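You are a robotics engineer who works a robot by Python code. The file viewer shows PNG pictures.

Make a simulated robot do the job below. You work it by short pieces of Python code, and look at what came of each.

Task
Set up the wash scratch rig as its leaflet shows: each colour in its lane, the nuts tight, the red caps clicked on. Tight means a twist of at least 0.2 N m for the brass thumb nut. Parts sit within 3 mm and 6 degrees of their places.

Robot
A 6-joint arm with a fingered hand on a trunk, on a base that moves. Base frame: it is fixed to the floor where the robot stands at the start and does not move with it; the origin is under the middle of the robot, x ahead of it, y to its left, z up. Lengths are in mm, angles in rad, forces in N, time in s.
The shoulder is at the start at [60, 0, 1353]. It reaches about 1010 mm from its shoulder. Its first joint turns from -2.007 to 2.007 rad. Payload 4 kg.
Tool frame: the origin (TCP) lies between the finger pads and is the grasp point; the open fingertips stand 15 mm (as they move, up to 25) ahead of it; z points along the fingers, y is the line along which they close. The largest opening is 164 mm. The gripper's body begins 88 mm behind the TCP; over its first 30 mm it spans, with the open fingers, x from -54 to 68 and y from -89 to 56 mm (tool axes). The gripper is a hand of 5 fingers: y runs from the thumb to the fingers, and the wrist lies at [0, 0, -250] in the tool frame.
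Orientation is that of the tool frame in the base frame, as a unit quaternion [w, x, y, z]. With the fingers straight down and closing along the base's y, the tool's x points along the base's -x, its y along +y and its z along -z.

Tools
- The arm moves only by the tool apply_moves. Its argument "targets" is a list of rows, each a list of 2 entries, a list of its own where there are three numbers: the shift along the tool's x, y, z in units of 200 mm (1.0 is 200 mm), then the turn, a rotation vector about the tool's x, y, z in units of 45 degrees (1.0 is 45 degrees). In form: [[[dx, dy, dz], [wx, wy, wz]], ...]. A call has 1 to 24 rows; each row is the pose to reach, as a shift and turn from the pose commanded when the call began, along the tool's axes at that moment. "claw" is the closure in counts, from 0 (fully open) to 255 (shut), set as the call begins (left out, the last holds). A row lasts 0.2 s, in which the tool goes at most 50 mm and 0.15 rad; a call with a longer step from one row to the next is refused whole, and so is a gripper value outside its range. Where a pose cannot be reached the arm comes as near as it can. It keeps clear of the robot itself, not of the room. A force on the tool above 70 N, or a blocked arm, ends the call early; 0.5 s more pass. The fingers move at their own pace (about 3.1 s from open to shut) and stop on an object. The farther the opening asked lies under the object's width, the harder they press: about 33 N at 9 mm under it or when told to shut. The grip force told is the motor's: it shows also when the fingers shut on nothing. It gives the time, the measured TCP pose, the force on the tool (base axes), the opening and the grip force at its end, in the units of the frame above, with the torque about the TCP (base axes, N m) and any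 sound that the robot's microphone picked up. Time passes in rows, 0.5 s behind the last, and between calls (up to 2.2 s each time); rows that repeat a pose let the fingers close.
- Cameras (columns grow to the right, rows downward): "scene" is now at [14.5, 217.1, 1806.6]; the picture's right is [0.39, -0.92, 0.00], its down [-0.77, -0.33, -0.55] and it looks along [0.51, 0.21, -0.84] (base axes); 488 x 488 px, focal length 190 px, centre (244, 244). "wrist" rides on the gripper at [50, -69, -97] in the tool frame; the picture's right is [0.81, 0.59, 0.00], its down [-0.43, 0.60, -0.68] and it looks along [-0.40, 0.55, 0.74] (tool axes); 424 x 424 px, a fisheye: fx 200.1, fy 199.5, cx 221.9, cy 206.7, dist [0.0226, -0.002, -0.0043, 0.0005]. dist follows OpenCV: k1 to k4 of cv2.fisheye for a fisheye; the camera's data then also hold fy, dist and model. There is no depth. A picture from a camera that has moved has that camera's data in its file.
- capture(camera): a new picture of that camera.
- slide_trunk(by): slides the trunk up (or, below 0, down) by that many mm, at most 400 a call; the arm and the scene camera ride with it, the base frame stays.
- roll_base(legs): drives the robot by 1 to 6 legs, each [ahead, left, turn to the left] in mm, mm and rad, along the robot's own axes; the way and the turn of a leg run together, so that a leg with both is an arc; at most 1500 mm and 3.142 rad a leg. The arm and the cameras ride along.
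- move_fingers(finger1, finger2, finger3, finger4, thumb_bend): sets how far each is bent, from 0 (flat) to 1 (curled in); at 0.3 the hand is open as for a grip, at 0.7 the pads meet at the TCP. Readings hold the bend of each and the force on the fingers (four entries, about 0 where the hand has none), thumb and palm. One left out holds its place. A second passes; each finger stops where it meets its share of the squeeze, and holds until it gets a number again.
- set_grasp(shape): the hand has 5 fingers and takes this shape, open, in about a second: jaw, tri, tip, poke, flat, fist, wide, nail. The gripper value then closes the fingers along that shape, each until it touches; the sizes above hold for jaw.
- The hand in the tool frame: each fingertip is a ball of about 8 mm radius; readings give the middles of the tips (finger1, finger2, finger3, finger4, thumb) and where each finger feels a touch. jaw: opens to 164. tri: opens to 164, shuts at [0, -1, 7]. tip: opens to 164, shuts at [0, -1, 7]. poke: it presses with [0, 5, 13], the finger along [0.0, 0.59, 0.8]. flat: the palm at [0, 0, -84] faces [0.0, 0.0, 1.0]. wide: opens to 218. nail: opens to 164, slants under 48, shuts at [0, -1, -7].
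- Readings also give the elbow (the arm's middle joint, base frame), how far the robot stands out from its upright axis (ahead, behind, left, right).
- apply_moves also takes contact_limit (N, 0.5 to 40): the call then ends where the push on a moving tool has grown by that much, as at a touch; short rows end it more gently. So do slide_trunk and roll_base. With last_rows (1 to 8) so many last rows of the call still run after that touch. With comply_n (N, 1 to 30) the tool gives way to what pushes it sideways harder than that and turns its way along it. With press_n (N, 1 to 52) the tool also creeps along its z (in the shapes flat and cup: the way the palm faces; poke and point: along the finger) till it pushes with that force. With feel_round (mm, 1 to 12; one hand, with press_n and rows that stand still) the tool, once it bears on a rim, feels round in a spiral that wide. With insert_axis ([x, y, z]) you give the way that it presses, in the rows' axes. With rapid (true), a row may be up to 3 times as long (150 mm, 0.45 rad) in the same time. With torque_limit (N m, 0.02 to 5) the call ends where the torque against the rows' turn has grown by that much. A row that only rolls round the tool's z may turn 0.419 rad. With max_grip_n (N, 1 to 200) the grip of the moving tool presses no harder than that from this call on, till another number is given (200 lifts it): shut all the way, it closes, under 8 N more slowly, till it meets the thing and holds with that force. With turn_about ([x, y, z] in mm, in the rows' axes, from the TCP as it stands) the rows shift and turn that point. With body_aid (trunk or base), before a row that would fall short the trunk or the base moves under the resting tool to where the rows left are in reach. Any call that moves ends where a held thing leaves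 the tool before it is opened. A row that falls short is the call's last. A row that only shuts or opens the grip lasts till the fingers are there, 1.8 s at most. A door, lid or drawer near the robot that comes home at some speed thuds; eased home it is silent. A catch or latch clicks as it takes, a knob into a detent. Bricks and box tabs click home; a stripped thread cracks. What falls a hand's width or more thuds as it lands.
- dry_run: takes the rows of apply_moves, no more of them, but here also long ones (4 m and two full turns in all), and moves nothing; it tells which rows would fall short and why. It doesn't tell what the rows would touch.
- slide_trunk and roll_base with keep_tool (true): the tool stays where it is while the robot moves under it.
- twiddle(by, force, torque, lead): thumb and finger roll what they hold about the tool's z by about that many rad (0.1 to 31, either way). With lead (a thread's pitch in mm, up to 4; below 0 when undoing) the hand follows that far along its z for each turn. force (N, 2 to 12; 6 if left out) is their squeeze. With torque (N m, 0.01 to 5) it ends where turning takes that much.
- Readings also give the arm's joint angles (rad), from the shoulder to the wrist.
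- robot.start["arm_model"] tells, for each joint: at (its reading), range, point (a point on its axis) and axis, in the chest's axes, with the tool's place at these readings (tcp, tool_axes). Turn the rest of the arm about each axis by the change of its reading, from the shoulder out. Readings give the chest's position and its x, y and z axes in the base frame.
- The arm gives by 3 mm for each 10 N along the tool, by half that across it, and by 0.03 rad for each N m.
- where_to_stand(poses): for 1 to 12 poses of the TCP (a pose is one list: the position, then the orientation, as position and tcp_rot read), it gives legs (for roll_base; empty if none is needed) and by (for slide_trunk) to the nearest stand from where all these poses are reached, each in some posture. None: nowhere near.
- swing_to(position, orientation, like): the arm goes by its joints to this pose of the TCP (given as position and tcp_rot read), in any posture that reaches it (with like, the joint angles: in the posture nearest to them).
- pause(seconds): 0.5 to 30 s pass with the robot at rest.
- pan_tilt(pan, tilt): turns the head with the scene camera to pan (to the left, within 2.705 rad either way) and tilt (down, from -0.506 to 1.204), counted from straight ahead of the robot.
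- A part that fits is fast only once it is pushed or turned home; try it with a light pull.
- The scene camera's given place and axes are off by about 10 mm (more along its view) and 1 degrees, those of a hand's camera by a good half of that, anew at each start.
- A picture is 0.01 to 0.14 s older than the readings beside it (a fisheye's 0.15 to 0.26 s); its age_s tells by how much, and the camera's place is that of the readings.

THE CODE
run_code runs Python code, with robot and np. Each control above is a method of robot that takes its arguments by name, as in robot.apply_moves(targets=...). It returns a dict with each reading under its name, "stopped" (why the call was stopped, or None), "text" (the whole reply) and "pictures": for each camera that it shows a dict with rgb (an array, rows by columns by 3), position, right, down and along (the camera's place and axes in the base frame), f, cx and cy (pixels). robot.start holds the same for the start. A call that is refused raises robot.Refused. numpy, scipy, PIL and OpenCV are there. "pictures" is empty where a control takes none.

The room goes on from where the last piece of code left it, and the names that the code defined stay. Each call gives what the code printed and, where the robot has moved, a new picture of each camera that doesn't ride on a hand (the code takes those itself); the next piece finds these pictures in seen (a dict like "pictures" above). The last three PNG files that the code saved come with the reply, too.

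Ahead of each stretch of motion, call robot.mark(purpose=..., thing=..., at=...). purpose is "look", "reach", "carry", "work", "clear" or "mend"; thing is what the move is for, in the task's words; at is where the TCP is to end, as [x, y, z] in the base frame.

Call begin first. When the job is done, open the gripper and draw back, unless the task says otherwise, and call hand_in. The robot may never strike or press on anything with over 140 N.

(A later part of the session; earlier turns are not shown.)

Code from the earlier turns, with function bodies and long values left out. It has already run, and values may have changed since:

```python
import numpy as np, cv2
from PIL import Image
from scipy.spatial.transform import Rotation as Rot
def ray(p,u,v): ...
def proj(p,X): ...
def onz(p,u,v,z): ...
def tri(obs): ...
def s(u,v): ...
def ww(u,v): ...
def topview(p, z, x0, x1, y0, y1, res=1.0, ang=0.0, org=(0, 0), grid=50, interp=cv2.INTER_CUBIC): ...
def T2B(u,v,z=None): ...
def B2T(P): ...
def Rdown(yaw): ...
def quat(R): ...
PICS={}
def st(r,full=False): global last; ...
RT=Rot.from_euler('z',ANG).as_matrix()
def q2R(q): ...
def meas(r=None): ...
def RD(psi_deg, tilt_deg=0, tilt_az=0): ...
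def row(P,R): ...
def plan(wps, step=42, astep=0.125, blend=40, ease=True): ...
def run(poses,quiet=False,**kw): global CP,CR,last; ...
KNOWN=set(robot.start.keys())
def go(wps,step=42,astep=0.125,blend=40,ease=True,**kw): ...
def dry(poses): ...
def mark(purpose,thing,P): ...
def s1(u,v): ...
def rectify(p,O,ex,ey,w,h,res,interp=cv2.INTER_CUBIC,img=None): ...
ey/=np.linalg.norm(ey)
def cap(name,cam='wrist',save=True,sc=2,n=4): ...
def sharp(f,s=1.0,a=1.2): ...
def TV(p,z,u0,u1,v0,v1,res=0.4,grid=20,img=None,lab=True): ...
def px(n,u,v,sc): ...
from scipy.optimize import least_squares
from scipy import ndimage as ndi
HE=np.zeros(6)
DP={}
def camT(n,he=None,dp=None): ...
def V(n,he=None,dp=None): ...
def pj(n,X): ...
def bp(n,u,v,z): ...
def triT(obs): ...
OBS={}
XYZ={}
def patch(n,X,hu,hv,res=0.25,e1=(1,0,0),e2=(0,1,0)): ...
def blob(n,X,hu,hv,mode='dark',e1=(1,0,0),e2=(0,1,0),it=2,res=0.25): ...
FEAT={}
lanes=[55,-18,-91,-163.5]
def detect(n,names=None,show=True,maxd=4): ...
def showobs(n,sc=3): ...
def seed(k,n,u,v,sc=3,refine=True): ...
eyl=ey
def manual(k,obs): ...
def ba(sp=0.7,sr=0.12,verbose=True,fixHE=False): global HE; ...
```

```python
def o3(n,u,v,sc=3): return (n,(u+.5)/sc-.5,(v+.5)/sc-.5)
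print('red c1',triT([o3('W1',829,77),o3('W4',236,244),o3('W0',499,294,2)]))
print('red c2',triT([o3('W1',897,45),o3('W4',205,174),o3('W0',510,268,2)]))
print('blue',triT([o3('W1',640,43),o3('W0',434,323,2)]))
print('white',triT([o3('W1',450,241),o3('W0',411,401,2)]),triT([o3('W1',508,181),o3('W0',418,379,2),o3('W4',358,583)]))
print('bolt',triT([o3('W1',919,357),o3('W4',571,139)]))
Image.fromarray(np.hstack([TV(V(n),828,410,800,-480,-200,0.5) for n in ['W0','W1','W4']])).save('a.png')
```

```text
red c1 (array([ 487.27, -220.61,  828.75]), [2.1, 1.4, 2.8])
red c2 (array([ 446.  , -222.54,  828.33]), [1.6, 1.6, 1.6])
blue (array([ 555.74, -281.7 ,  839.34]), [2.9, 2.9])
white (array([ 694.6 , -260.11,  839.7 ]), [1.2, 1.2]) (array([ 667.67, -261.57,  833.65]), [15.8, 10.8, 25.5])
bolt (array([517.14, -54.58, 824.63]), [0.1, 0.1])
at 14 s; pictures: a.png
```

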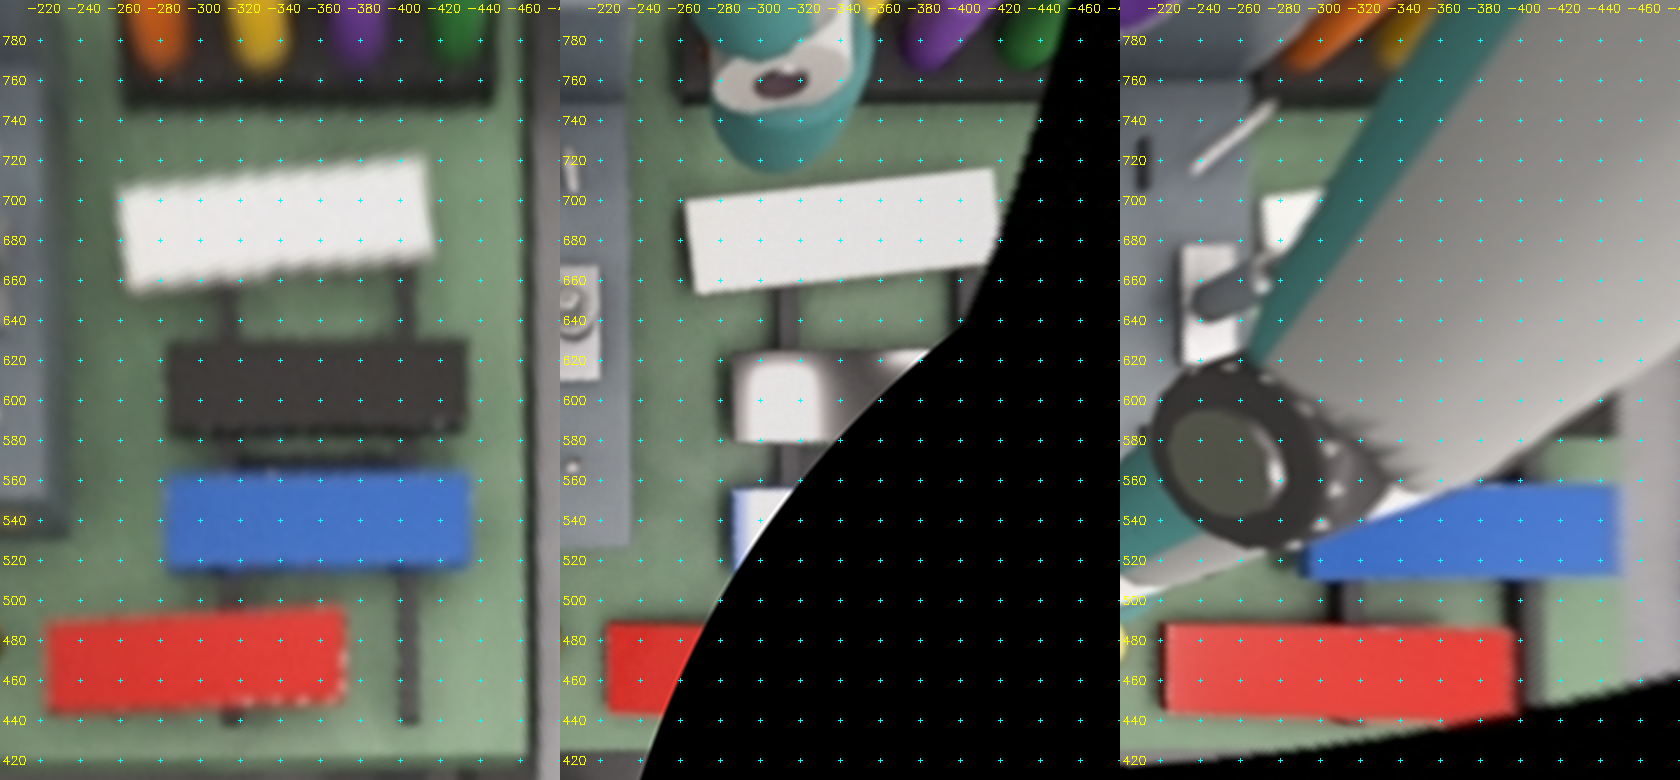

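```python
P=np.array([478,-300,945.]);R=RD(3)
mark('reach','red panel',P)
r=go([((540,-190,985),RD(10)),(P,R)],claw=150)
print(r['fingertips'],r['bend'])
p=cap('W5',sc=3)
```

```text
t 17.0 stop None pos [ 476.36 -302.66  946.5 ] err [-1.64 -2.66  1.5 ] rerr(deg) [-0.16  0.04  0.4 ] F [-0.7 -0.4 -0.6] Tq [ 0.04  0.01 -0.02] w 67.7 gf 0.0
   ["joints allow a turn about the tool's z of: [3.665, -2.269]"]
[[112.9, -37.5, -10.4], [23.3, 33.3, 3.5], [-23.6, 32.6, 4.4], [-112.9, -36.6, -10.6], [0.1, -41.6, 4.0]] [0.0, 0.54, 0.54, 0.0, 0.51]
at 17 s; pictures: scene, W5.png
```

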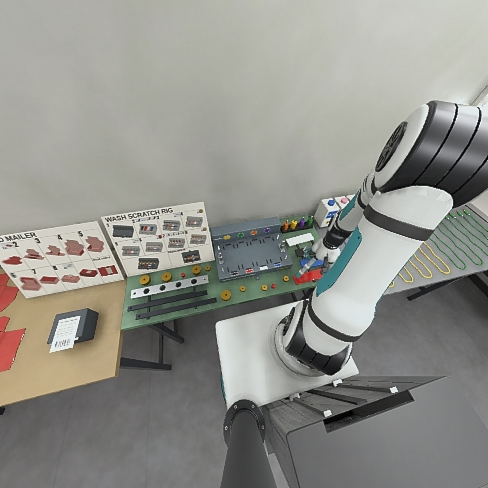

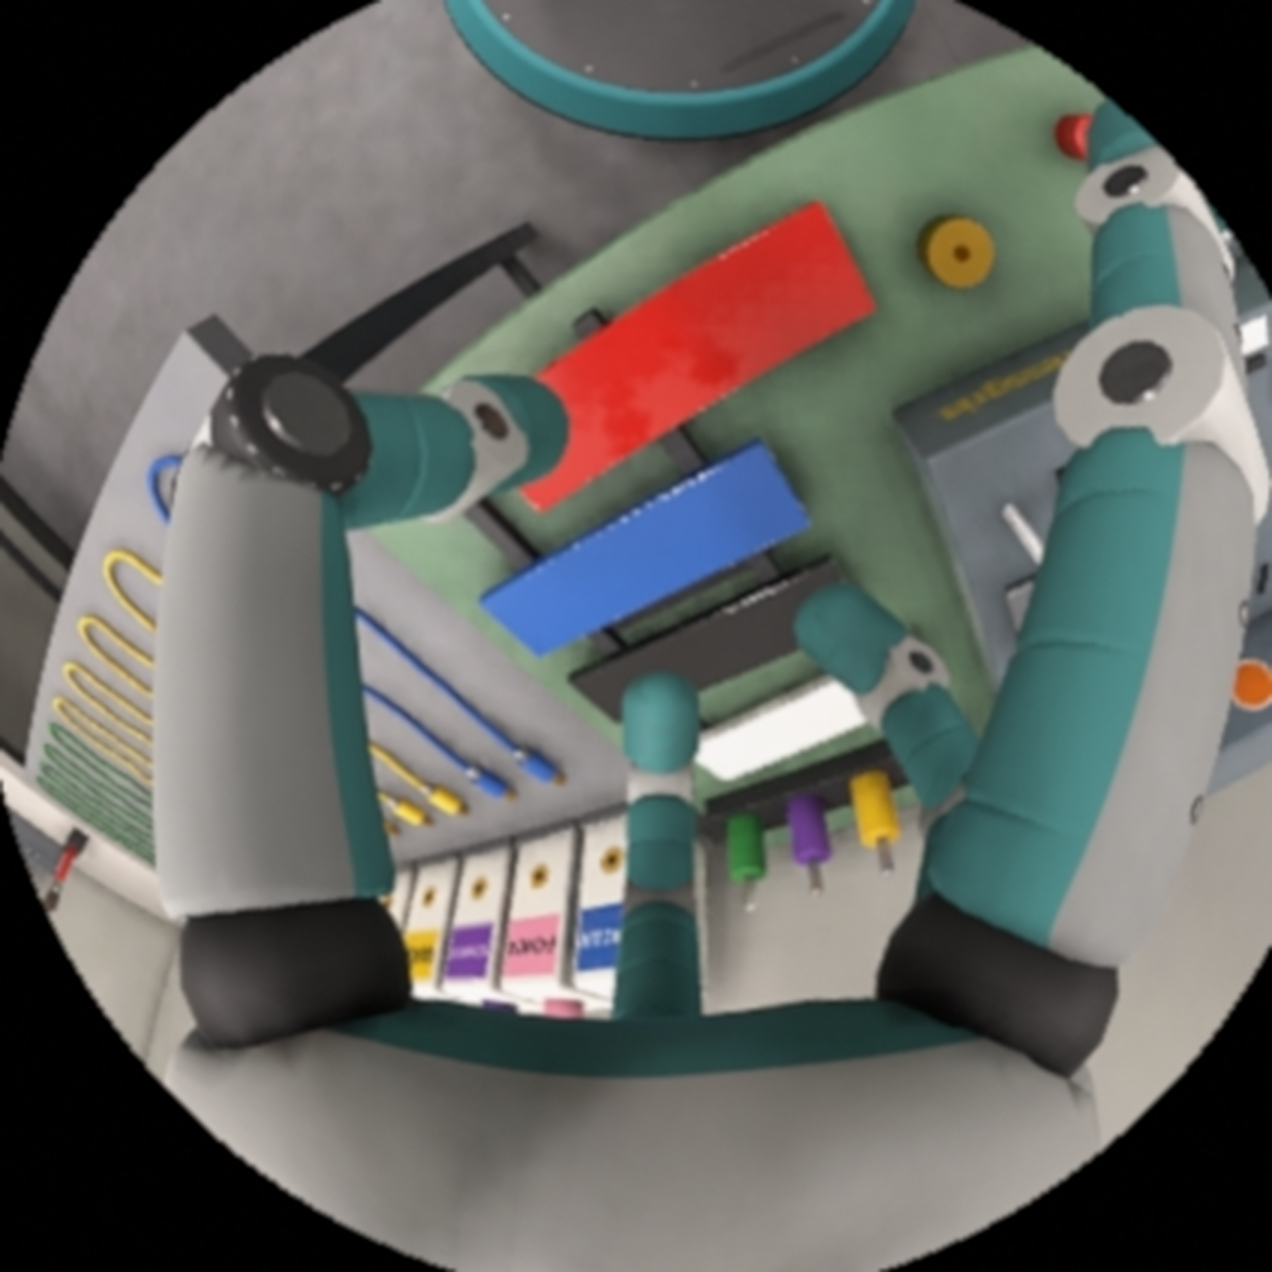

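```python
def crop(n,x0,y0,x1,y1,sc=8,sh=0,ticks=True,gain=1.0,gamma=1.0):
    p=PICS[n];f=p.get('f32',p['rgb'].astype(np.float32))
    if sh: f=f+sh*(f-cv2.GaussianBlur(f,(0,0),1.0))
    f=255*(np.clip(f*gain,0,255)/255)**gamma
    im=np.clip(cv2.resize(f[y0:y1,x0:x1],None,fx=sc,fy=sc,interpolation=cv2.INTER_CUBIC),0,255).astype(np.uint8)
    if ticks:
        for x in range(int(np.ceil(x0/10)*10),x1,10):
            c=int((x-x0+.5)*sc);cv2.line(im,(c,0),(c,6),(255,255,0),1);cv2.putText(im,str(x),(c-12,18),0,0.4,(255,255,0),1)
        for y in range(int(np.ceil(y0/10)*10),y1,10):
            c=int((y-y0+.5)*sc);cv2.line(im,(0,c),(6,c),(255,255,0),1);cv2.putText(im,str(y),(8,c+4),0,0.4,(255,255,0),1)
    return im
def save(im,n='a.png'): Image.fromarray(im).save(n)
save(crop('W5',150,55,340,275,6,sh=1,gamma=0.8))
seed('nA','W5',961,253)
print(OBS['nA']['W5'],pj('W5',XYZ['nA']))
```

```text
[320.12  84.05] [315.58  85.45]
at 17 s; pictures: a.png
```

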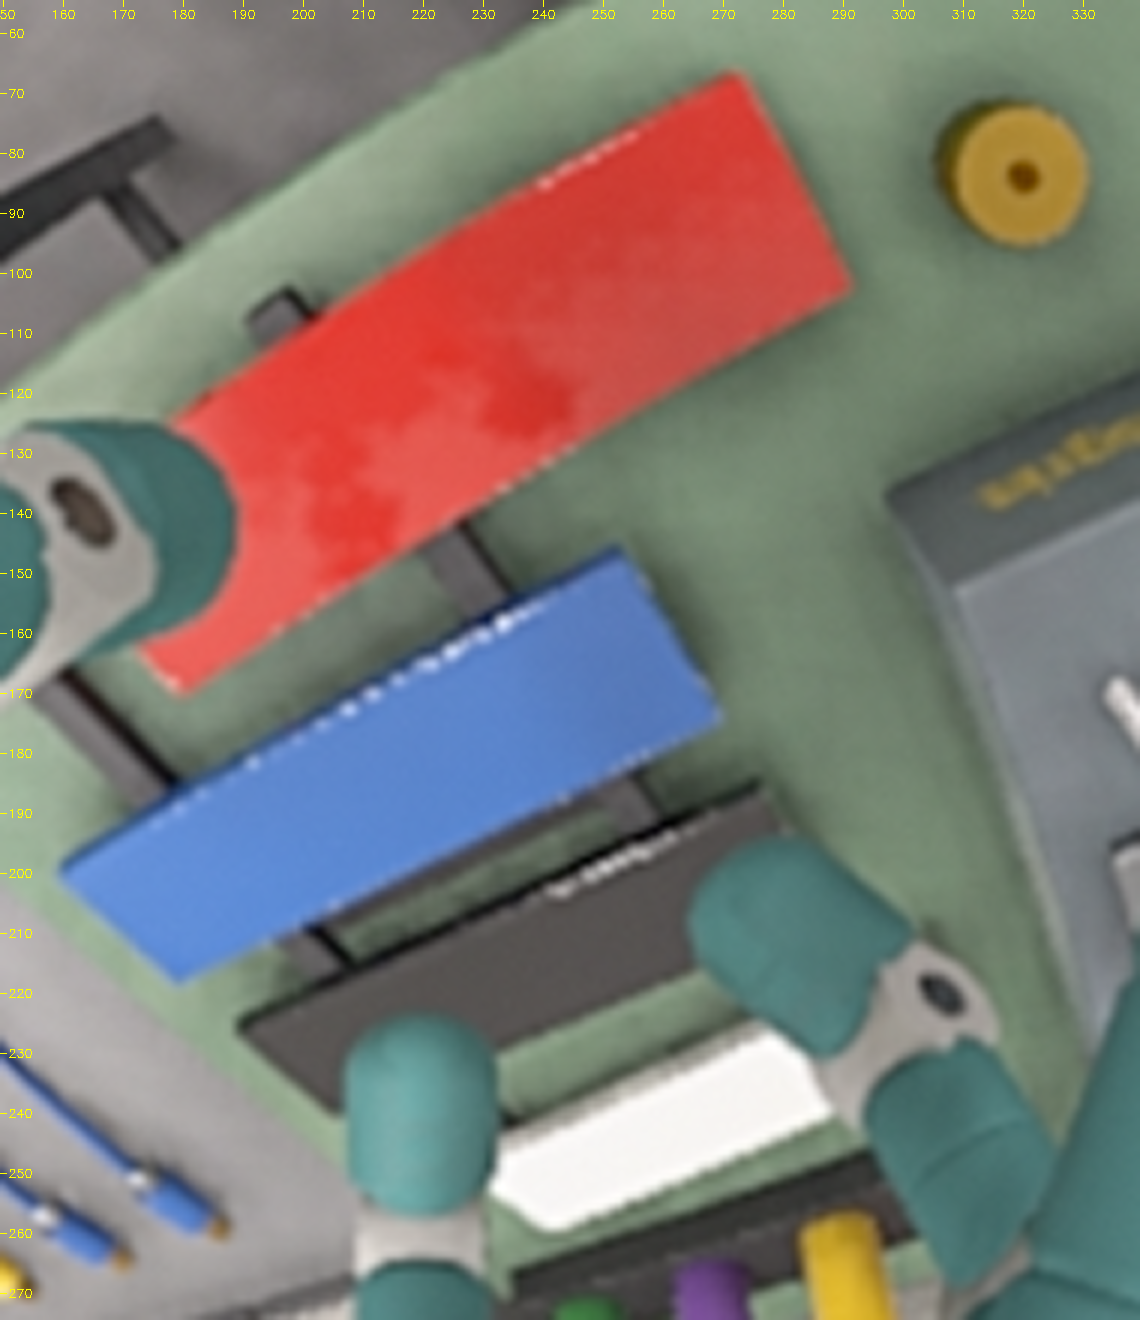

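```python
save(crop('W1',80,0,320,130,6,sh=1,gamma=0.8),'a.png')
save(crop('W4',0,10,200,240,6,sh=1,gamma=0.8),'b.png')
save(crop('W0',135,85,335,245,7,sh=1,gamma=0.8),'c.png')
```

```text
at 17 s; pictures: a.png, b.png, c.png
```

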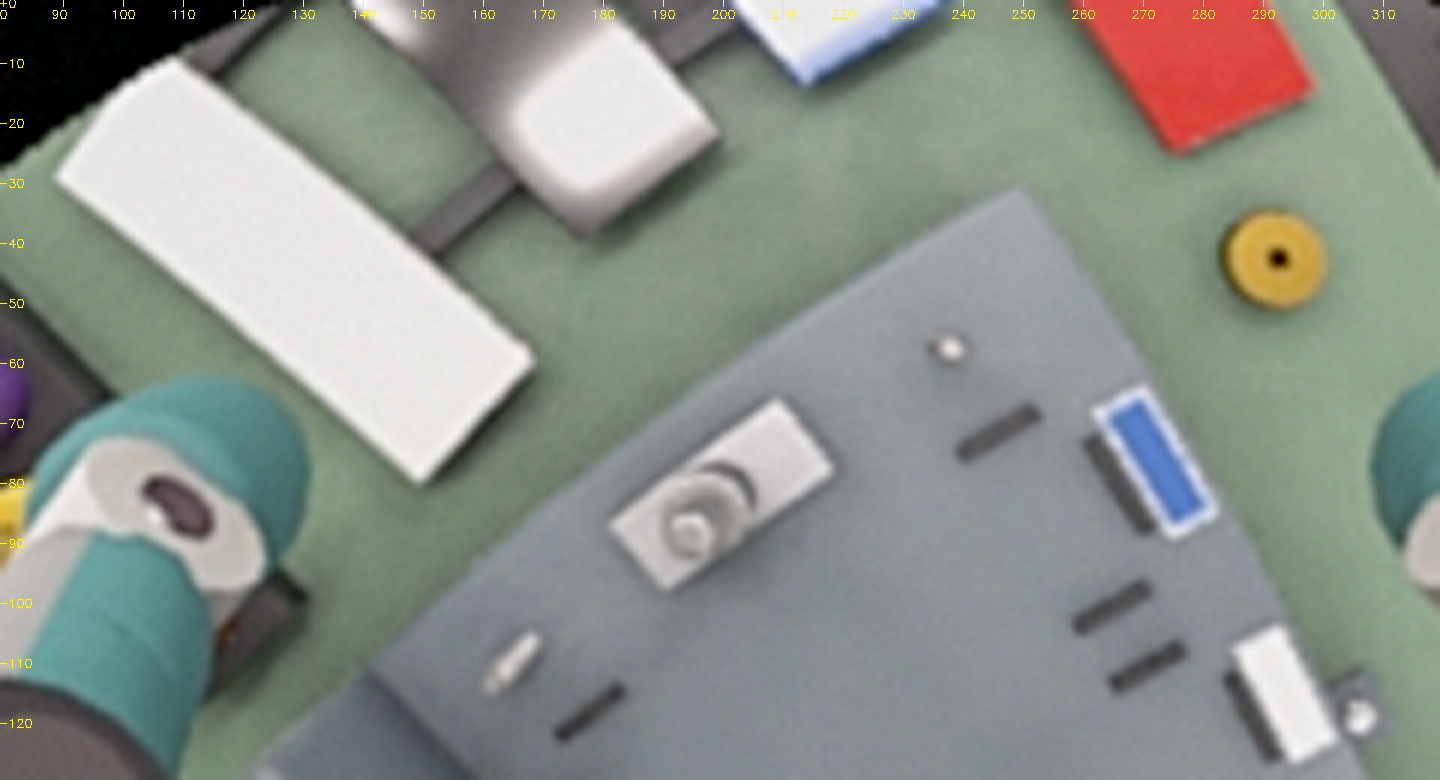

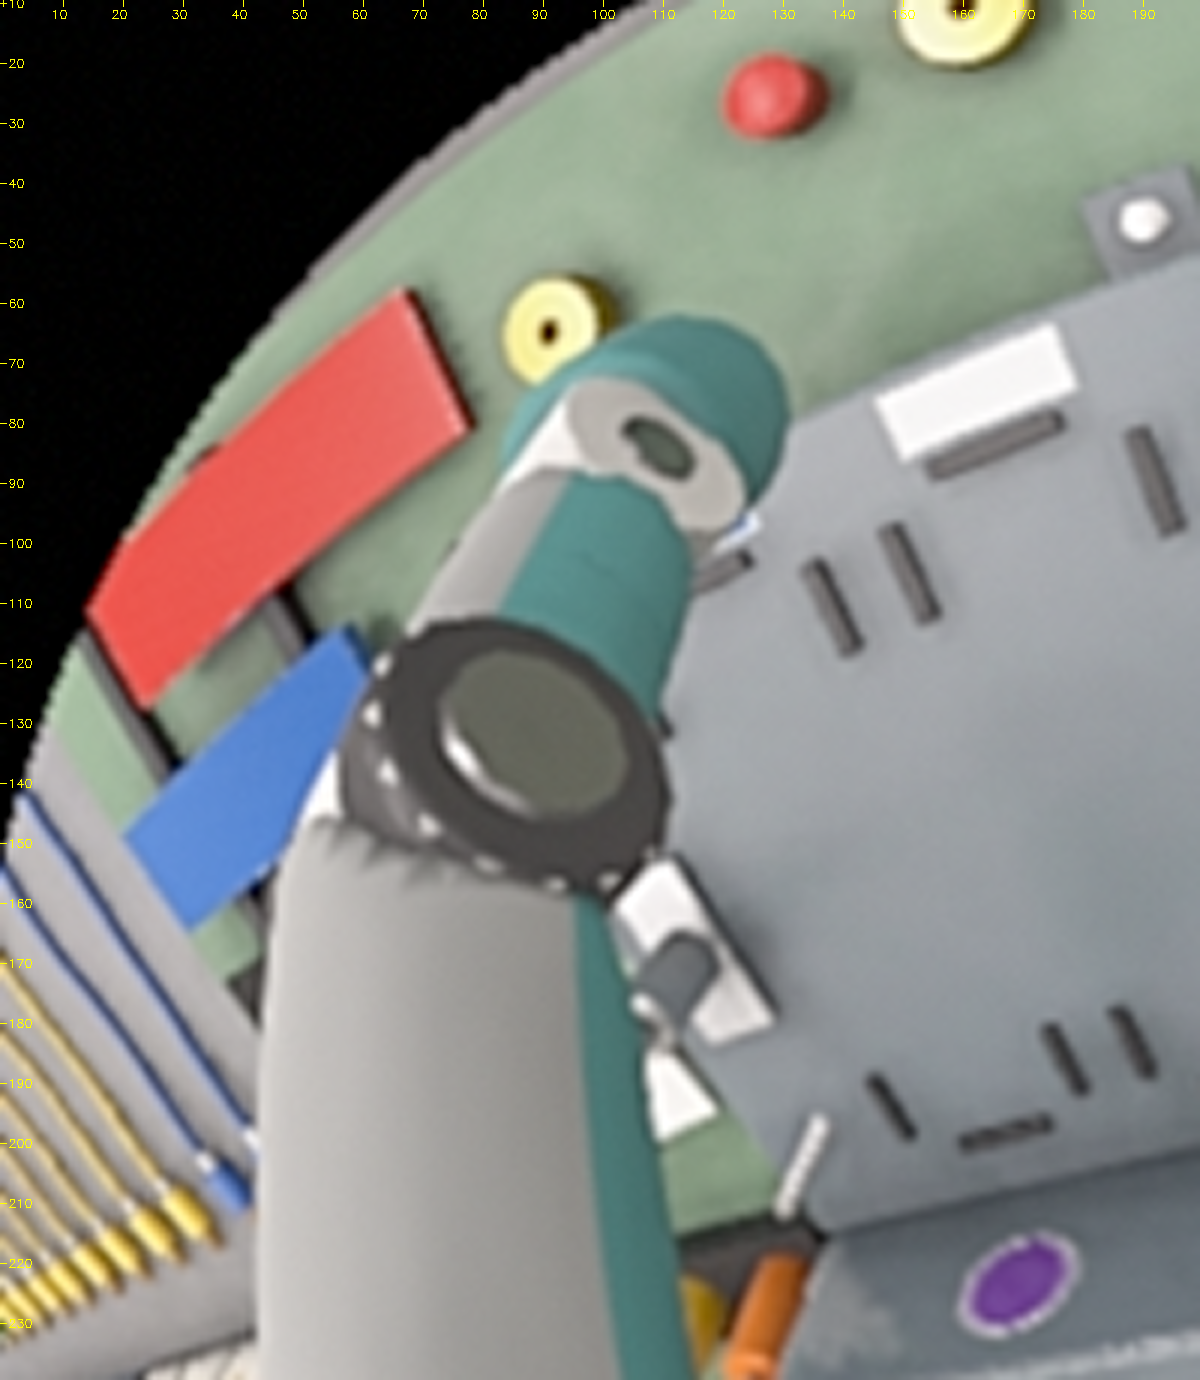

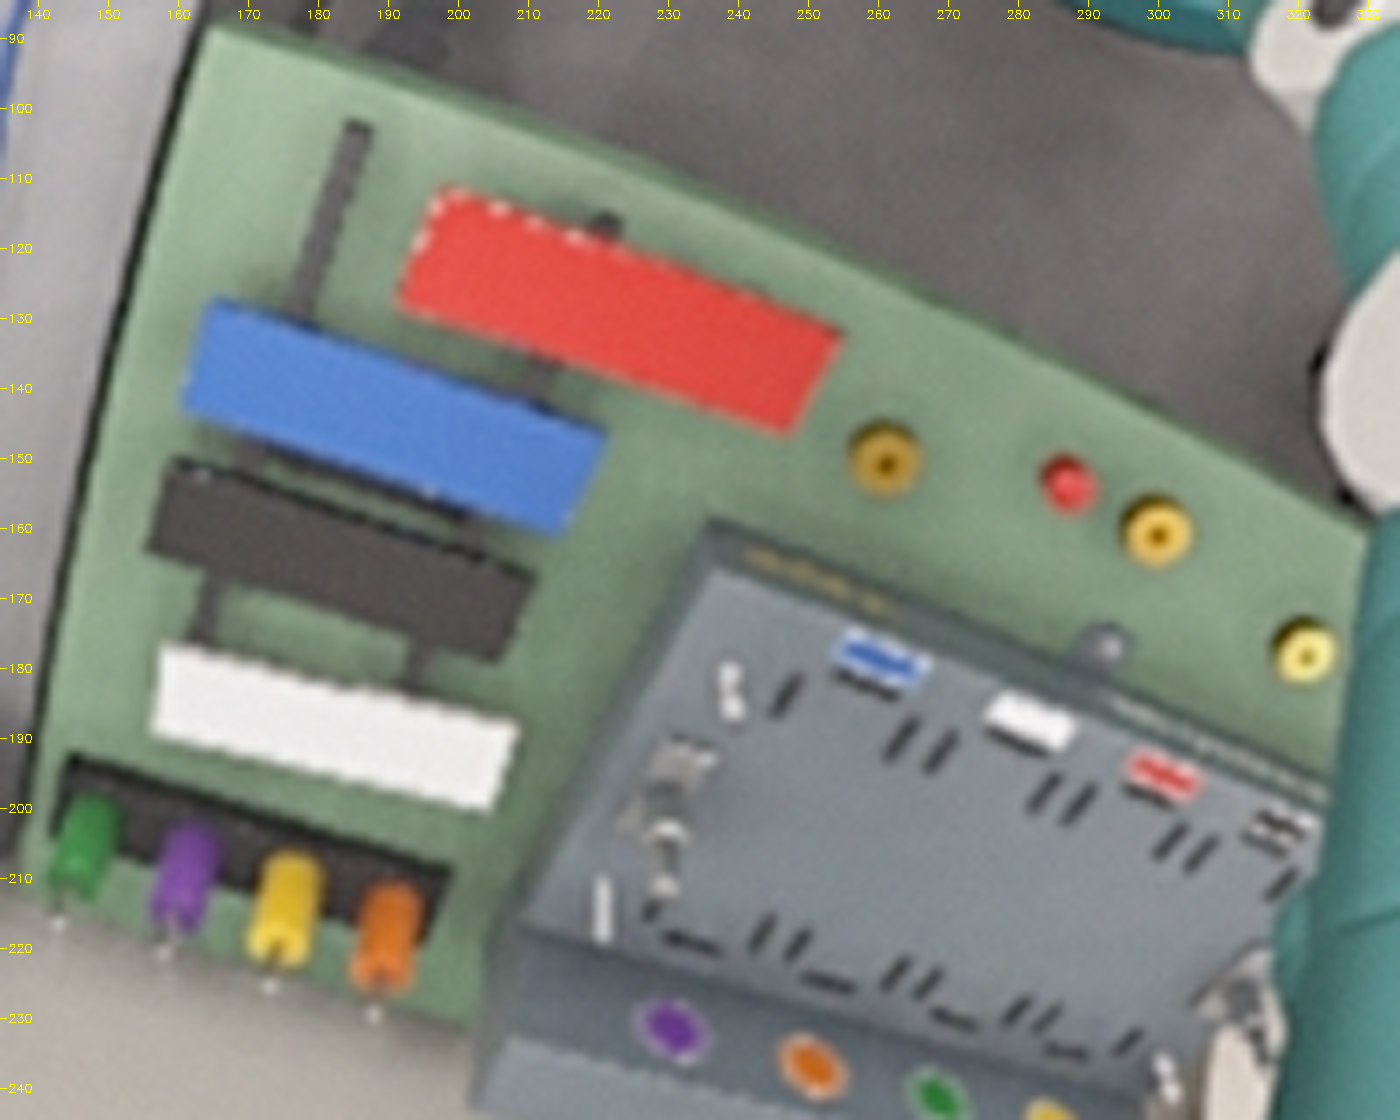

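```python
def addc(n,x0,y0,sc,d):
    for k,(X,Y) in d.items(): OBS.setdefault(k,{})[n]=np.array([x0+(X+.5)/sc-.5,y0+(Y+.5)/sc-.5])
addc('W5',150,55,6,dict(Rfl=(741,70),Rbl=(853,287),Rbr=(183,696),Bfl=(625,553),Bbl=(723,717),Bbr=(177,986),Bfr=(60,877),Kfl=(764,789),Kfr=(238,1029),Hbr=(548,1235),Dfr=(956,590)))
addc('W1',80,0,6,dict(Rbl=(1175,152),Rfl=(1315,89),Bbl=(805,85),Kfl=(720,131),Kbl=(581,236),Hfl=(537,360),Hbl=(419,487),Hbr=(53,178),Dfr=(1017,184)))
addc('W4',0,10,6,dict(Rfl=(401,289),Rbl=(468,431),Rbr=(142,711),Rfr=(86,611),Bfl=(343,627),Bfr=(122,838),Bbr=(190,932),Hbl=(718,1111)))
addc('W0',135,85,7,dict(Rfl=(844,332),Rbl=(790,438),Rbr=(395,301),Rfr=(441,186),Bfl=(609,433),Bbl=(564,539),Bbr=(180,408),Bfr=(209,299),Kfl=(539,579),Kbl=(500,663),Kbr=(143,549),Kfr=(168,457),Hfl=(520,726),Hbl=(492,812),Hbr=(148,735),Hfr=(163,646),Dfr=(713,566),pG=(58,922),pP=(164,951),pY=(270,986),pO=(374,1014),nA=(886,463),nB=(1158,535),nC=(1306,656)))
addc('W5',0,0,3,dict(pG=(751,906),pP=(817,892),pY=(887,868),st2=(1251,685)))
addc('W1',0,0,3,dict(pP=(165,221),pY=(218,279)))
ba()
for k in XYZ:
    if k[0] in 'RBKHDpn': print(k,XYZ[k])
```

```text
HE [2.82 1.42 5.34] [-0.73 -0.22 -0.15] sd [0.77 2.24 2.26] [0.1  0.09 0.1 ] cost 80.20218564960462 guide z 865.3872407967787
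W0 27 rms 0.39 dp [ 0.11  0.02 -0.01] [0.06 0.13 0.07] [('Rfr', np.float64(1.0))]
W1 37 rms 0.22 dp [-0.11 -0.07 -0.19] [ 0.04 -0.05 -0.06] []
W2 9 rms 0.12 dp [ 0.01 -0.36  0.1 ] [-0.1  -0.03 -0.08] []
W3 19 rms 0.20 dp [ 0.39 -0.24  0.54] [ 0.04 -0.08  0.06] []
W4 35 rms 0.31 dp [-0.61  1.48  0.01] [ 0.08 -0.02 -0.03] [('Rfr', np.float64(1.4))]
W5 16 rms 0.24 dp [ 0.2  -0.83 -0.45] [-0.08  0.09  0.  ] []
nA [ 482.06 -184.34  832.2 ]
nB [460.86 -70.41 832.07]
nD [617.5  174.18 832.2 ]
Rfl [ 445.36 -221.36  826.07]
Rbl [ 489.64 -220.91  826.95]
Rbr [ 489.98 -369.52  843.91]
Bfl [ 513.27 -282.55  835.11]
Bbl [ 556.95 -281.78  836.61]
Bbr [ 558.62 -431.4   836.23]
Bfr [ 514.99 -431.52  836.3 ]
Kfl [ 580.15 -282.73  835.14]
Kfr [ 581.66 -430.82  834.37]
Hbr [ 713.12 -409.35  836.5 ]
Dfr [ 534.66 -231.18  862.28]
Kbl [ 622.86 -282.68  835.67]
Hfl [ 652.41 -264.07  832.91]
Hbl [ 696.55 -258.7   838.59]
Rfr [ 448.23 -370.69  842.82]
pG [ 773.61 -424.14  901.66]
pP [ 770.88 -375.69  903.45]
pY [ 773.81 -328.94  900.44]
at 17 s; pictures: none, as the robot has not moved
```

```python
# nominal camera in the tool frame, from the readings of several views
def nomHE():
    ts=[];Ms=[]
    for n,p in PICS.items():
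        if p.get('model')=='fisheye' and 'R' in p:
            o,M=camT(n,np.zeros(6),np.zeros(6));ts.append(p['R'].T@(o-p['tcp']));Ms.append(p['R'].T@M)
    return np.mean(ts,0),Rot.from_matrix(np.array(Ms)).mean().as_matrix(),np.std(ts,0)
T0,M0,sd=nomHE();print(T0,M0,sd)
def toolpose(n):
    o,M=camT(n);Mc=M0@Rot.from_rotvec(HE[3:]).as_matrix();tc=T0+M0@HE[:3]
    R=M@Mc.T;return o-R@tc,R
def draw(n,curves,x0,y0,x1,y1,sc=6,sh=1,gamma=0.8,cols=None,dots=False):
    im=crop(n,x0,y0,x1,y1,sc,sh,gamma=gamma)
    for i,c in enumerate(curves):
        uv=(pj(n,c)-[x0,y0]+.5)*sc-.5;col=(255,0,255) if cols is None else cols[i]
        if dots or len(c)==1:
            for q in uv: cv2.circle(im,(int(q[0]*16),int(q[1]*16)),20,col,-1,cv2.LINE_AA,4)
        else: cv2.polylines(im,[(uv*16).astype(np.int32)],False,col,1,cv2.LINE_AA,4)
    return im
def ball(n,C,r):
    o,_=camT(n);d=C-o;D=np.linalg.norm(d);d/=D;a=np.cross(d,[0.3,0.2,1]);a/=np.linalg.norm(a);b=np.cross(d,a);t=np.linspace(0,2*np.pi,40)[:,None]
    return C+r*(a*np.cos(t)+b*np.sin(t))
def tips(n):
    P,R=toolpose(n);return [P+R@np.array(f) for f in PICS[n]['read']['fingertips']]
save(draw('W5',[ball('W5',c,8) for c in tips('W5')],100,20,424,300,4))
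print(T0+M0@HE[:3])
```

```text
[ 49.51 -70.13 -97.48] [[ 0.81 -0.43 -0.4 ]
 [ 0.59  0.6   0.55]
 [ 0.   -0.68  0.74]] [0.81 0.84 0.39]
[ 49.05 -64.71 -94.51]
at 17 s; pictures: a.png
```

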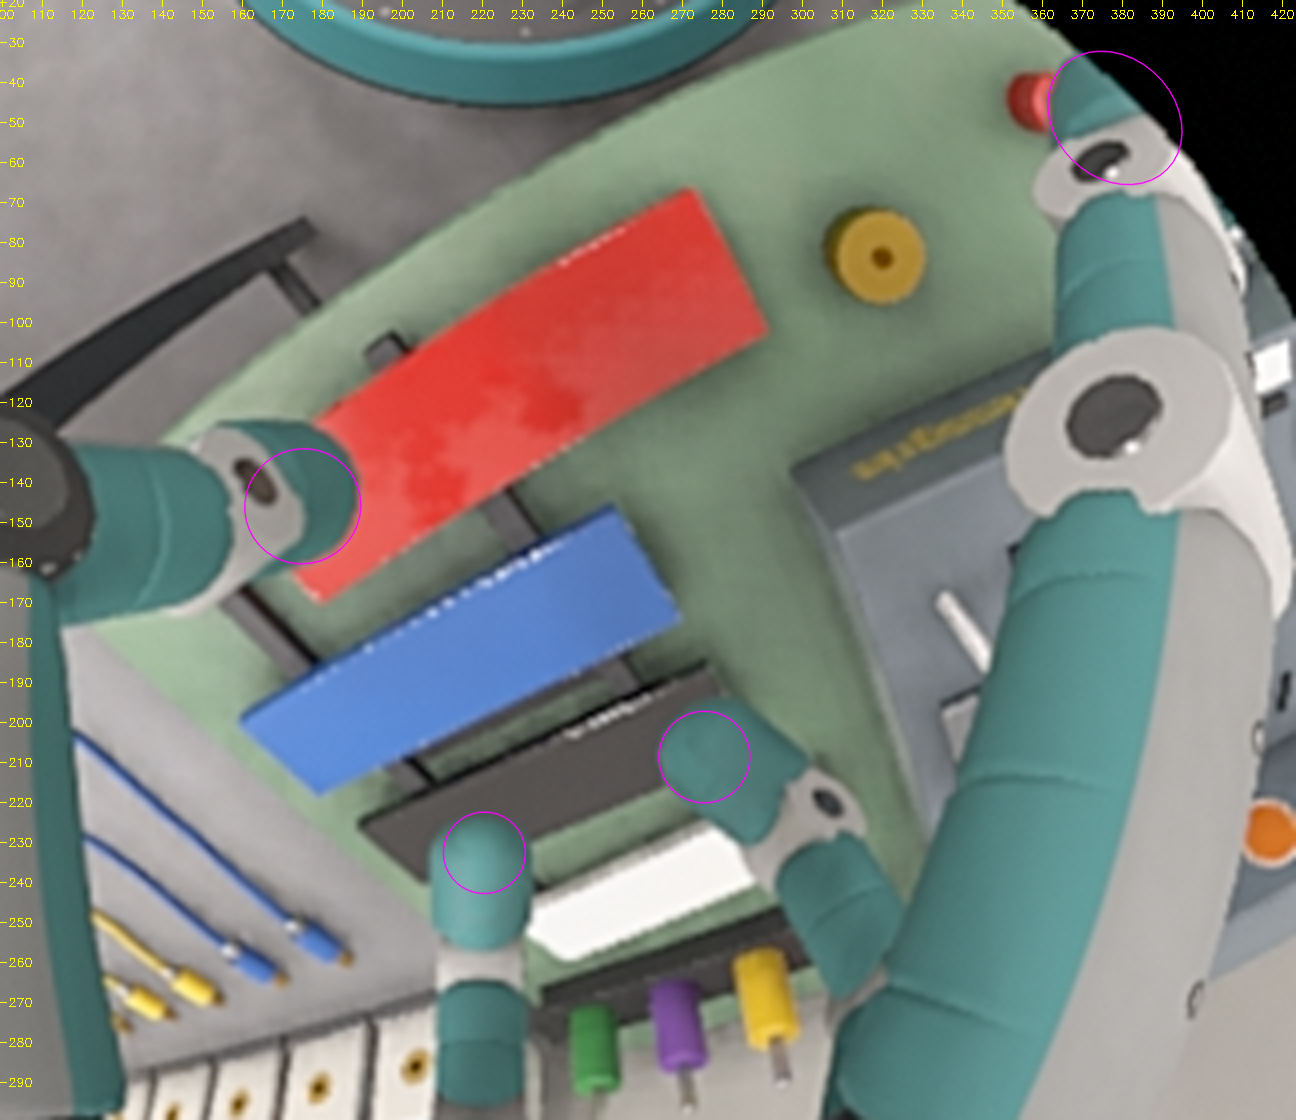

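```python
def tool_ray(u,v):
    p=dict(PICS['W5']);Mc=M0@Rot.from_rotvec(HE[3:]).as_matrix();p['position']=T0+M0@HE[:3];p['right'],p['down'],p['along']=Mc.T
    return ray(p,u,v)
def onplane(u,v,az,off,sc=3):
    o,d=tool_ray((u+.5)/sc-.5,(v+.5)/sc-.5);a=np.radians(az);er=np.array([np.cos(a),np.sin(a),0]);n=np.array([-np.sin(a),np.cos(a),0])
    if n@o<0:n=-n
    X=o+d*(off-o@n)/(d@n);return np.array([X@er,X[2]])
for off in (8,10):
    print('off',off)
    print('thumb open PIP',onplane(267,395,270,off),'DIP',onplane(329,254,270,off))
    print('thumb 67 PIP',onplane(299,413,270,off),'DIP',onplane(490,421,270,off))
    print('f1 idle PIP',onplane(1135,372,-18,off),'DIP',onplane(1125,180,-18,off))
    print('f1 open PIP',onplane(1045,395,-18,off),'DIP',onplane(987,252,-18,off))
    print('f2 67 DIP',onplane(921,662,54,off))
print('thumb outline',[onplane(u,v,270,0) for u,v in [(213,420),(160,600),(160,900),(280,1040),(390,890),(345,530)]])
print('housing',triT([o3('W1',371,385),o3('W4',387,737)]),triT([o3('W1',428,333),o3('W4',412,645)]))
```

```text
off 8
thumb open PIP [ 74.34 -45.47] DIP [ 86.02 -15.41]
thumb 67 PIP [ 70.68 -44.09] DIP [ 51.95 -16.29]
f1 idle PIP [ 81.35 -52.05] DIP [104.08 -27.43]
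f1 open PIP [ 74.04 -45.69] DIP [ 85.63 -15.  ]
f2 67 DIP [ 56.9 -10.8]
off 10
thumb open PIP [ 73.87 -47.86] DIP [ 84.98 -19.26]
thumb 67 PIP [ 70.39 -46.55] DIP [ 52.57 -20.1 ]
f1 idle PIP [ 80.59 -54.26] DIP [102.13 -30.92]
f1 open PIP [ 73.65 -48.24] DIP [ 84.64 -19.15]
f2 67 DIP [ 54.6 -13.2]
thumb outline [array([ 78.01, -44.99]), array([ 69.37, -65.59]), array([ 57.93, -86.99]), array([ 45.99, -93.4 ]), array([ 39.35, -77.38]), array([ 58.45, -44.  ])]
housing (array([ 736.  , -228.35,  927.27]), [0.1, 0.1]) (array([ 729.18, -228.51,  865.24]), [0.1, 0.1])
at 17 s; pictures: none, as the robot has not moved
```

```python
def sample(img,uv):
    uv=np.asarray(uv,np.float32);sh=uv.shape[:-1]
    o=np.stack([ndi.map_coordinates(img[...,c],[uv[...,1].ravel(),uv[...,0].ravel()],order=3,mode='nearest',prefilter=False) for c in range(3)],-1)
    return o.reshape(sh+(3,))
def spl(n):
    p=PICS[n]
    if 'spl' not in p:
        f=p.get('f32',p['rgb'].astype(np.float32));p['spl']=np.stack([ndi.spline_filter(f[...,c].astype(float),3) for c in range(3)],-1)
    return p['spl']
def edge_search(n,A,B,rng=3.0,thr=6,chan=None):
    # A: model points, B: points a little along the curve; returns edge pixel, normal, ok
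    a=pj(n,A);b=pj(n,B);t=b-a;t/=np.linalg.norm(t,axis=1)[:,None]+1e-9;nn=np.stack([-t[:,1],t[:,0]],1)
    ss=np.arange(-rng-.5,rng+.51,0.125);uv=a[:,None]+ss[None,:,None]*nn[:,None]
    pr=(sample(spl(n),uv)+sample(spl(n),uv+t[:,None]*.7)+sample(spl(n),uv-t[:,None]*.7))/3
    if chan is not None: pr=(pr@np.array(chan,float))[...,None]
    g=np.linalg.norm(pr[:,8:]-pr[:,:-8],axis=2);sc=ss[4:-4]
    gw=g*np.exp(-0.5*(sc/(rng*1.2))**2);i=gw.argmax(1);N=np.arange(len(a))
    for _ in range(6):
        ip=np.minimum(i+1,len(sc)-1);im=np.maximum(i-1,0);i=np.where(g[N,ip]>g[N,i],ip,np.where(g[N,im]>g[N,i],im,i))
    ok=(g[N,i]>thr)&(i>0)&(i<len(sc)-1)&(np.hypot(a[:,0]-221.9,a[:,1]-206.7)<224)&(a.min(1)>3)&(a.max(1)<420)
    m=PICS[n].get('mask')
    if m is not None: ok&=~m[np.clip(a[:,1].round().astype(int),0,423),np.clip(a[:,0].round().astype(int),0,423)]
    return a+sc[i][:,None]*nn,nn,ok
def fit(model,x0,views,sig,rngs=(4,2.5,1.5),thr=6,chan=None,verbose=True,bias=False):
    # model(x,n) -> A,B point arrays (same count for all x given the frozen choice in model.freeze)
    x0=np.array(x0,float);x=x0.copy();sig=np.array(sig,float);fr=sig>0
    for rng in rngs:
        data=[]
        for n in views:
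            sel=model(x,n,None);A,B=model(x,n,sel);e,nn,ok=edge_search(n,A,B,rng,thr,chan);data.append((n,sel,e[ok],nn[ok],ok,V(n)))
        def res(y,parts=False):
            xx=x.copy();xx[fr]=y;r=[]
            for n,sel,e,nn,ok,vv in data:
                A,B=model(xx,n,sel);r.append(((proj(vv,A[ok]@RT.T)-e)*nn).sum(1))
            if parts: return r
            r=np.concatenate(r)/0.3;r=np.sign(r)*np.sqrt(np.log1p(r**2))
            return np.r_[r*0.5,(xx[fr]-x0[fr])/sig[fr]]
        s_=least_squares(res,x[fr]);x[fr]=s_.x
    sd=np.zeros(len(x));sd[fr]=np.sqrt(np.diag(np.linalg.inv(s_.jac.T@s_.jac)))
    fit.data=data;fit.sd=sd
    if verbose: print('x',x,'sd',sd,[(d[0],len(r),round(float(np.median(np.abs(r))),2) if len(r) else None) for d,r in zip(data,res(s_.x,True))])
    return x
def poseR(x): return Rot.from_euler('ZYX',x[3:6],degrees=True).as_matrix()
def boxedges(x):
    # x: centre of the top face (3), yaw,pitch,roll (deg), size a (local x), b (local y), thickness
    a,b,t=x[6:9];R=poseR(x);c=np.array([[sx*a/2,sy*b/2,z] for z in (0,-t) for sx,sy in [(1,1),(-1,1),(-1,-1),(1,-1)]])
    return x[:3]+c@R.T,R
BE=[(0,1,'z','y'),(1,2,'z','-x'),(2,3,'z','-y'),(3,0,'z','x'),(4,5,'-z','y'),(5,6,'-z','-x'),(6,7,'-z','-y'),(7,4,'-z','x')]
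def boxmodel(x,n,sel,step=3.0):
    C,R=boxedges(x)
    if sel is None:
        o,_=camT(n);out=[]
        for i,j,f1,f2 in BE:
            vis=[(R[:,'xyz'.index(f[-1])]*(-1 if f[0]=='-' else 1))@(o-C[i])>0 for f in (f1,f2)]
            if vis[0]!=vis[1]:
                L=np.linalg.norm(C[i]-C[j])
                for w in np.arange(3,L-2.9,step)/L: out.append((i,j,w))
        return np.array(out)
    i=sel[:,0].astype(int);j=sel[:,1].astype(int);w=sel[:,2:3]
    return C[i]*(1-w)+C[j]*w,C[i]*(0.99-w)+C[j]*(w+0.01)
def boxcurves(x):
    C,R=boxedges(x);w=np.linspace(0,1,12)[:,None];return [C[i]*(1-w)+C[j]*w for i,j,_,_ in BE[:4]]
PAN={}
for nm,x0,vs in [('red',[468,-295.5,835,0,0,-6.6,45,150,4],['W5','W4','W1','W0']),('blue',[536,-357,836,0.6,0,0,45,150,4],['W5','W4','W1','W0']),('black',[602,-357,836,0.5,0,0,45,150,4],['W5','W1','W0']),('white',[683,-336,836,6,0,0,45,150,4],['W5','W1','W0'])]:
    PAN[nm]=fit(boxmodel,x0,vs,[5,5,5,3,1,2,2,2,1.5])
rails=[np.array([575,-314,832,0,0,0,275,10,10.]),np.array([575,-398,832,0,0,0,275,10,10.])]
save(draw('W5',sum([boxcurves(x) for x in list(PAN.values())+rails],[]),140,55,340,275,6))
```

```text
x [ 467.59 -295.59  835.4     0.31   -1.43   -6.57   44.57  149.76    1.3 ] sd [0.09 0.22 0.44 0.14 0.62 0.29 0.31 0.49 1.03] [('W5', 107, 0.13), ('W4', 97, 0.12), ('W1', 31, 0.37), ('W0', 122, 0.21)]
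x [ 535.73 -357.01  837.37    0.82    0.49    0.7    44.85  149.2     1.27] sd [0.14 0.22 0.38 0.15 0.71 0.27 0.32 0.48 0.76] [('W5', 122, 0.13), ('W4', 103, 0.13), ('W1', 15, 0.09), ('W0', 122, 0.37)]
x [ 602.75 -357.48  835.43    0.34    0.05   -0.11   45.03  147.81    5.23] sd [0.29 0.32 0.48 0.36 0.81 0.47 0.49 0.63 0.79] [('W5', 78, 0.1), ('W1', 54, 0.23), ('W0', 123, 0.14)]
x [ 682.17 -336.21  837.18    5.85    0.71    0.09   45.73  149.9     1.72] sd [0.16 0.24 0.44 0.21 0.83 0.37 0.29 0.54 0.73] [('W5', 96, 0.13), ('W1', 109, 0.01), ('W0', 124, 0.25)]
at 17 s; pictures: a.png
```

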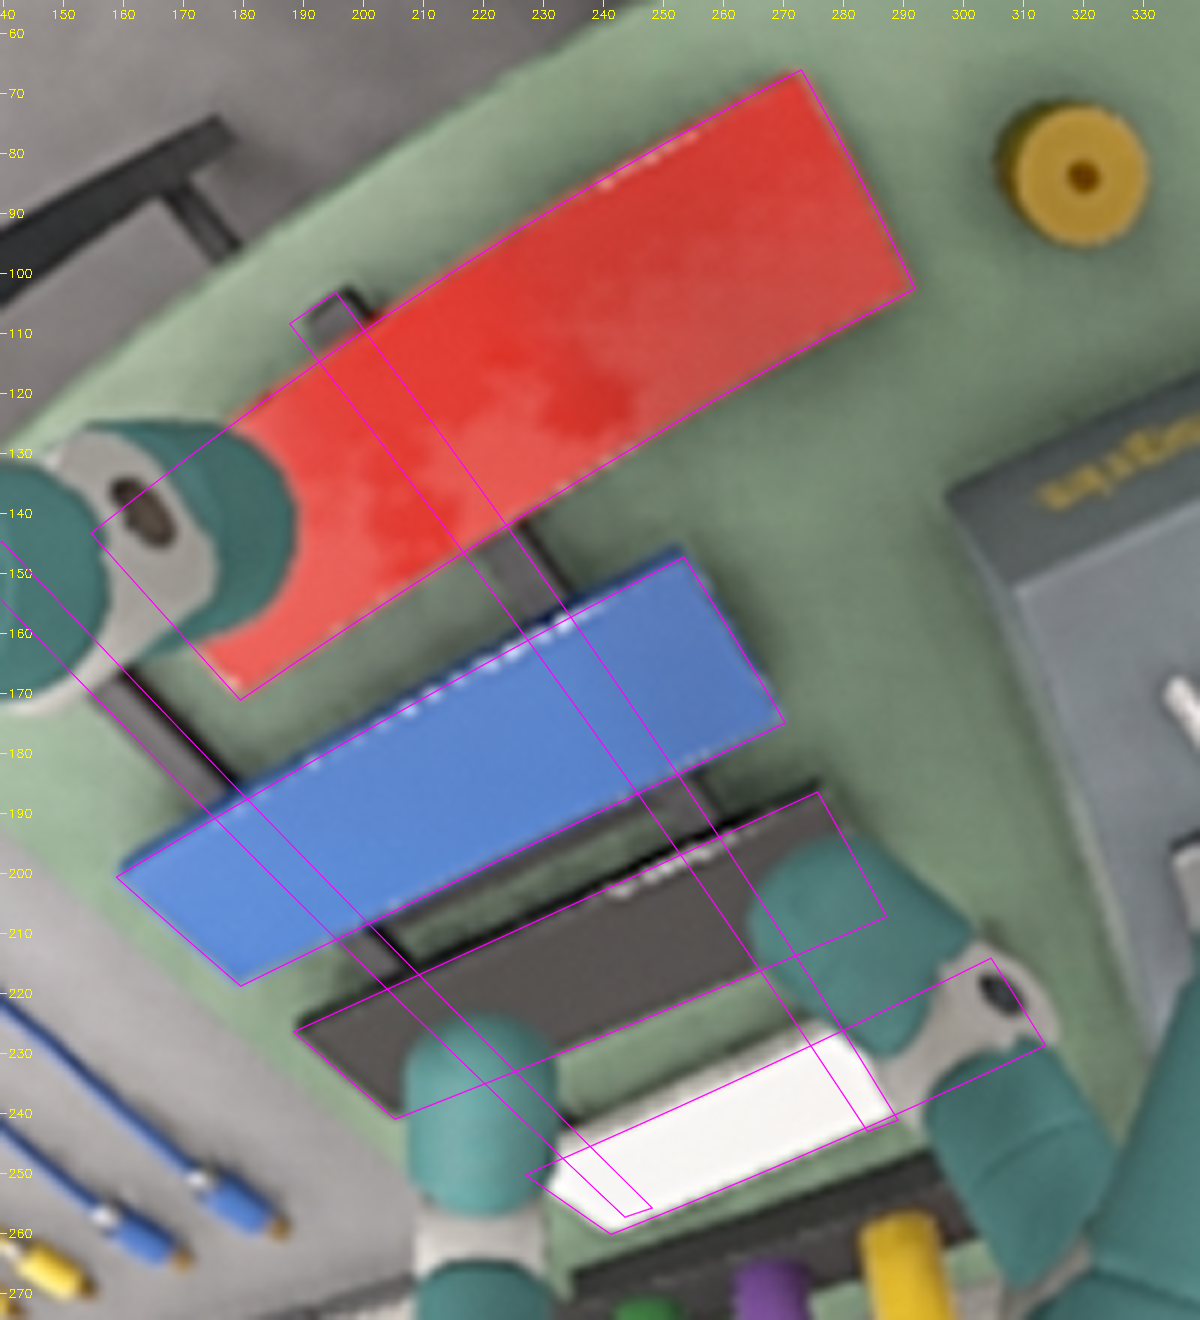

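```python
def fing(quiet=False,**kw):
    global last
    r=robot.move_fingers(**kw);last=r
    if not quiet: print('t',r['time'],r['stopped'],'tips',r['fingertips'],'bend',r['bend'],'ff',r['finger forces'],'F',RT.T@np.array(r['ft_force']),'w',r['gripper_width'],'gf',r['finger_force'],[l for l in r['text'].split('\n') if l.split(':')[0] not in KNOWN])
    return r
KNOWN.add("joints allow a turn about the tool's z of")
mark('reach','red panel',(471,-281,851))
r=fing(finger1=0.0,finger2=0.55,finger3=0.55,finger4=0.28,thumb_bend=0.55)
p=cap('W5b',sc=2)
save(draw('W5b',[ball('W5b',c,8) for c in tips('W5b')],100,20,424,300,4))
```

```text
t 17.9 None tips [[110.4, -36.0, -9.9], [23.0, 31.3, 7.3], [-23.5, 31.1, 6.8], [-89.0, -29.0, 4.8], [0.5, -38.6, 6.3]] bend [0.09, 0.55, 0.55, 0.27, 0.55] ff [0.0, 0.0, 0.0, 0.0, 0.1, 0.0] F [1.27 0.18 0.2 ] w 96.2 gf 0.0 ['mean force: [0.05, -0.02, -0.23]']
at 18 s; pictures: scene, W5b.png, a.png
```

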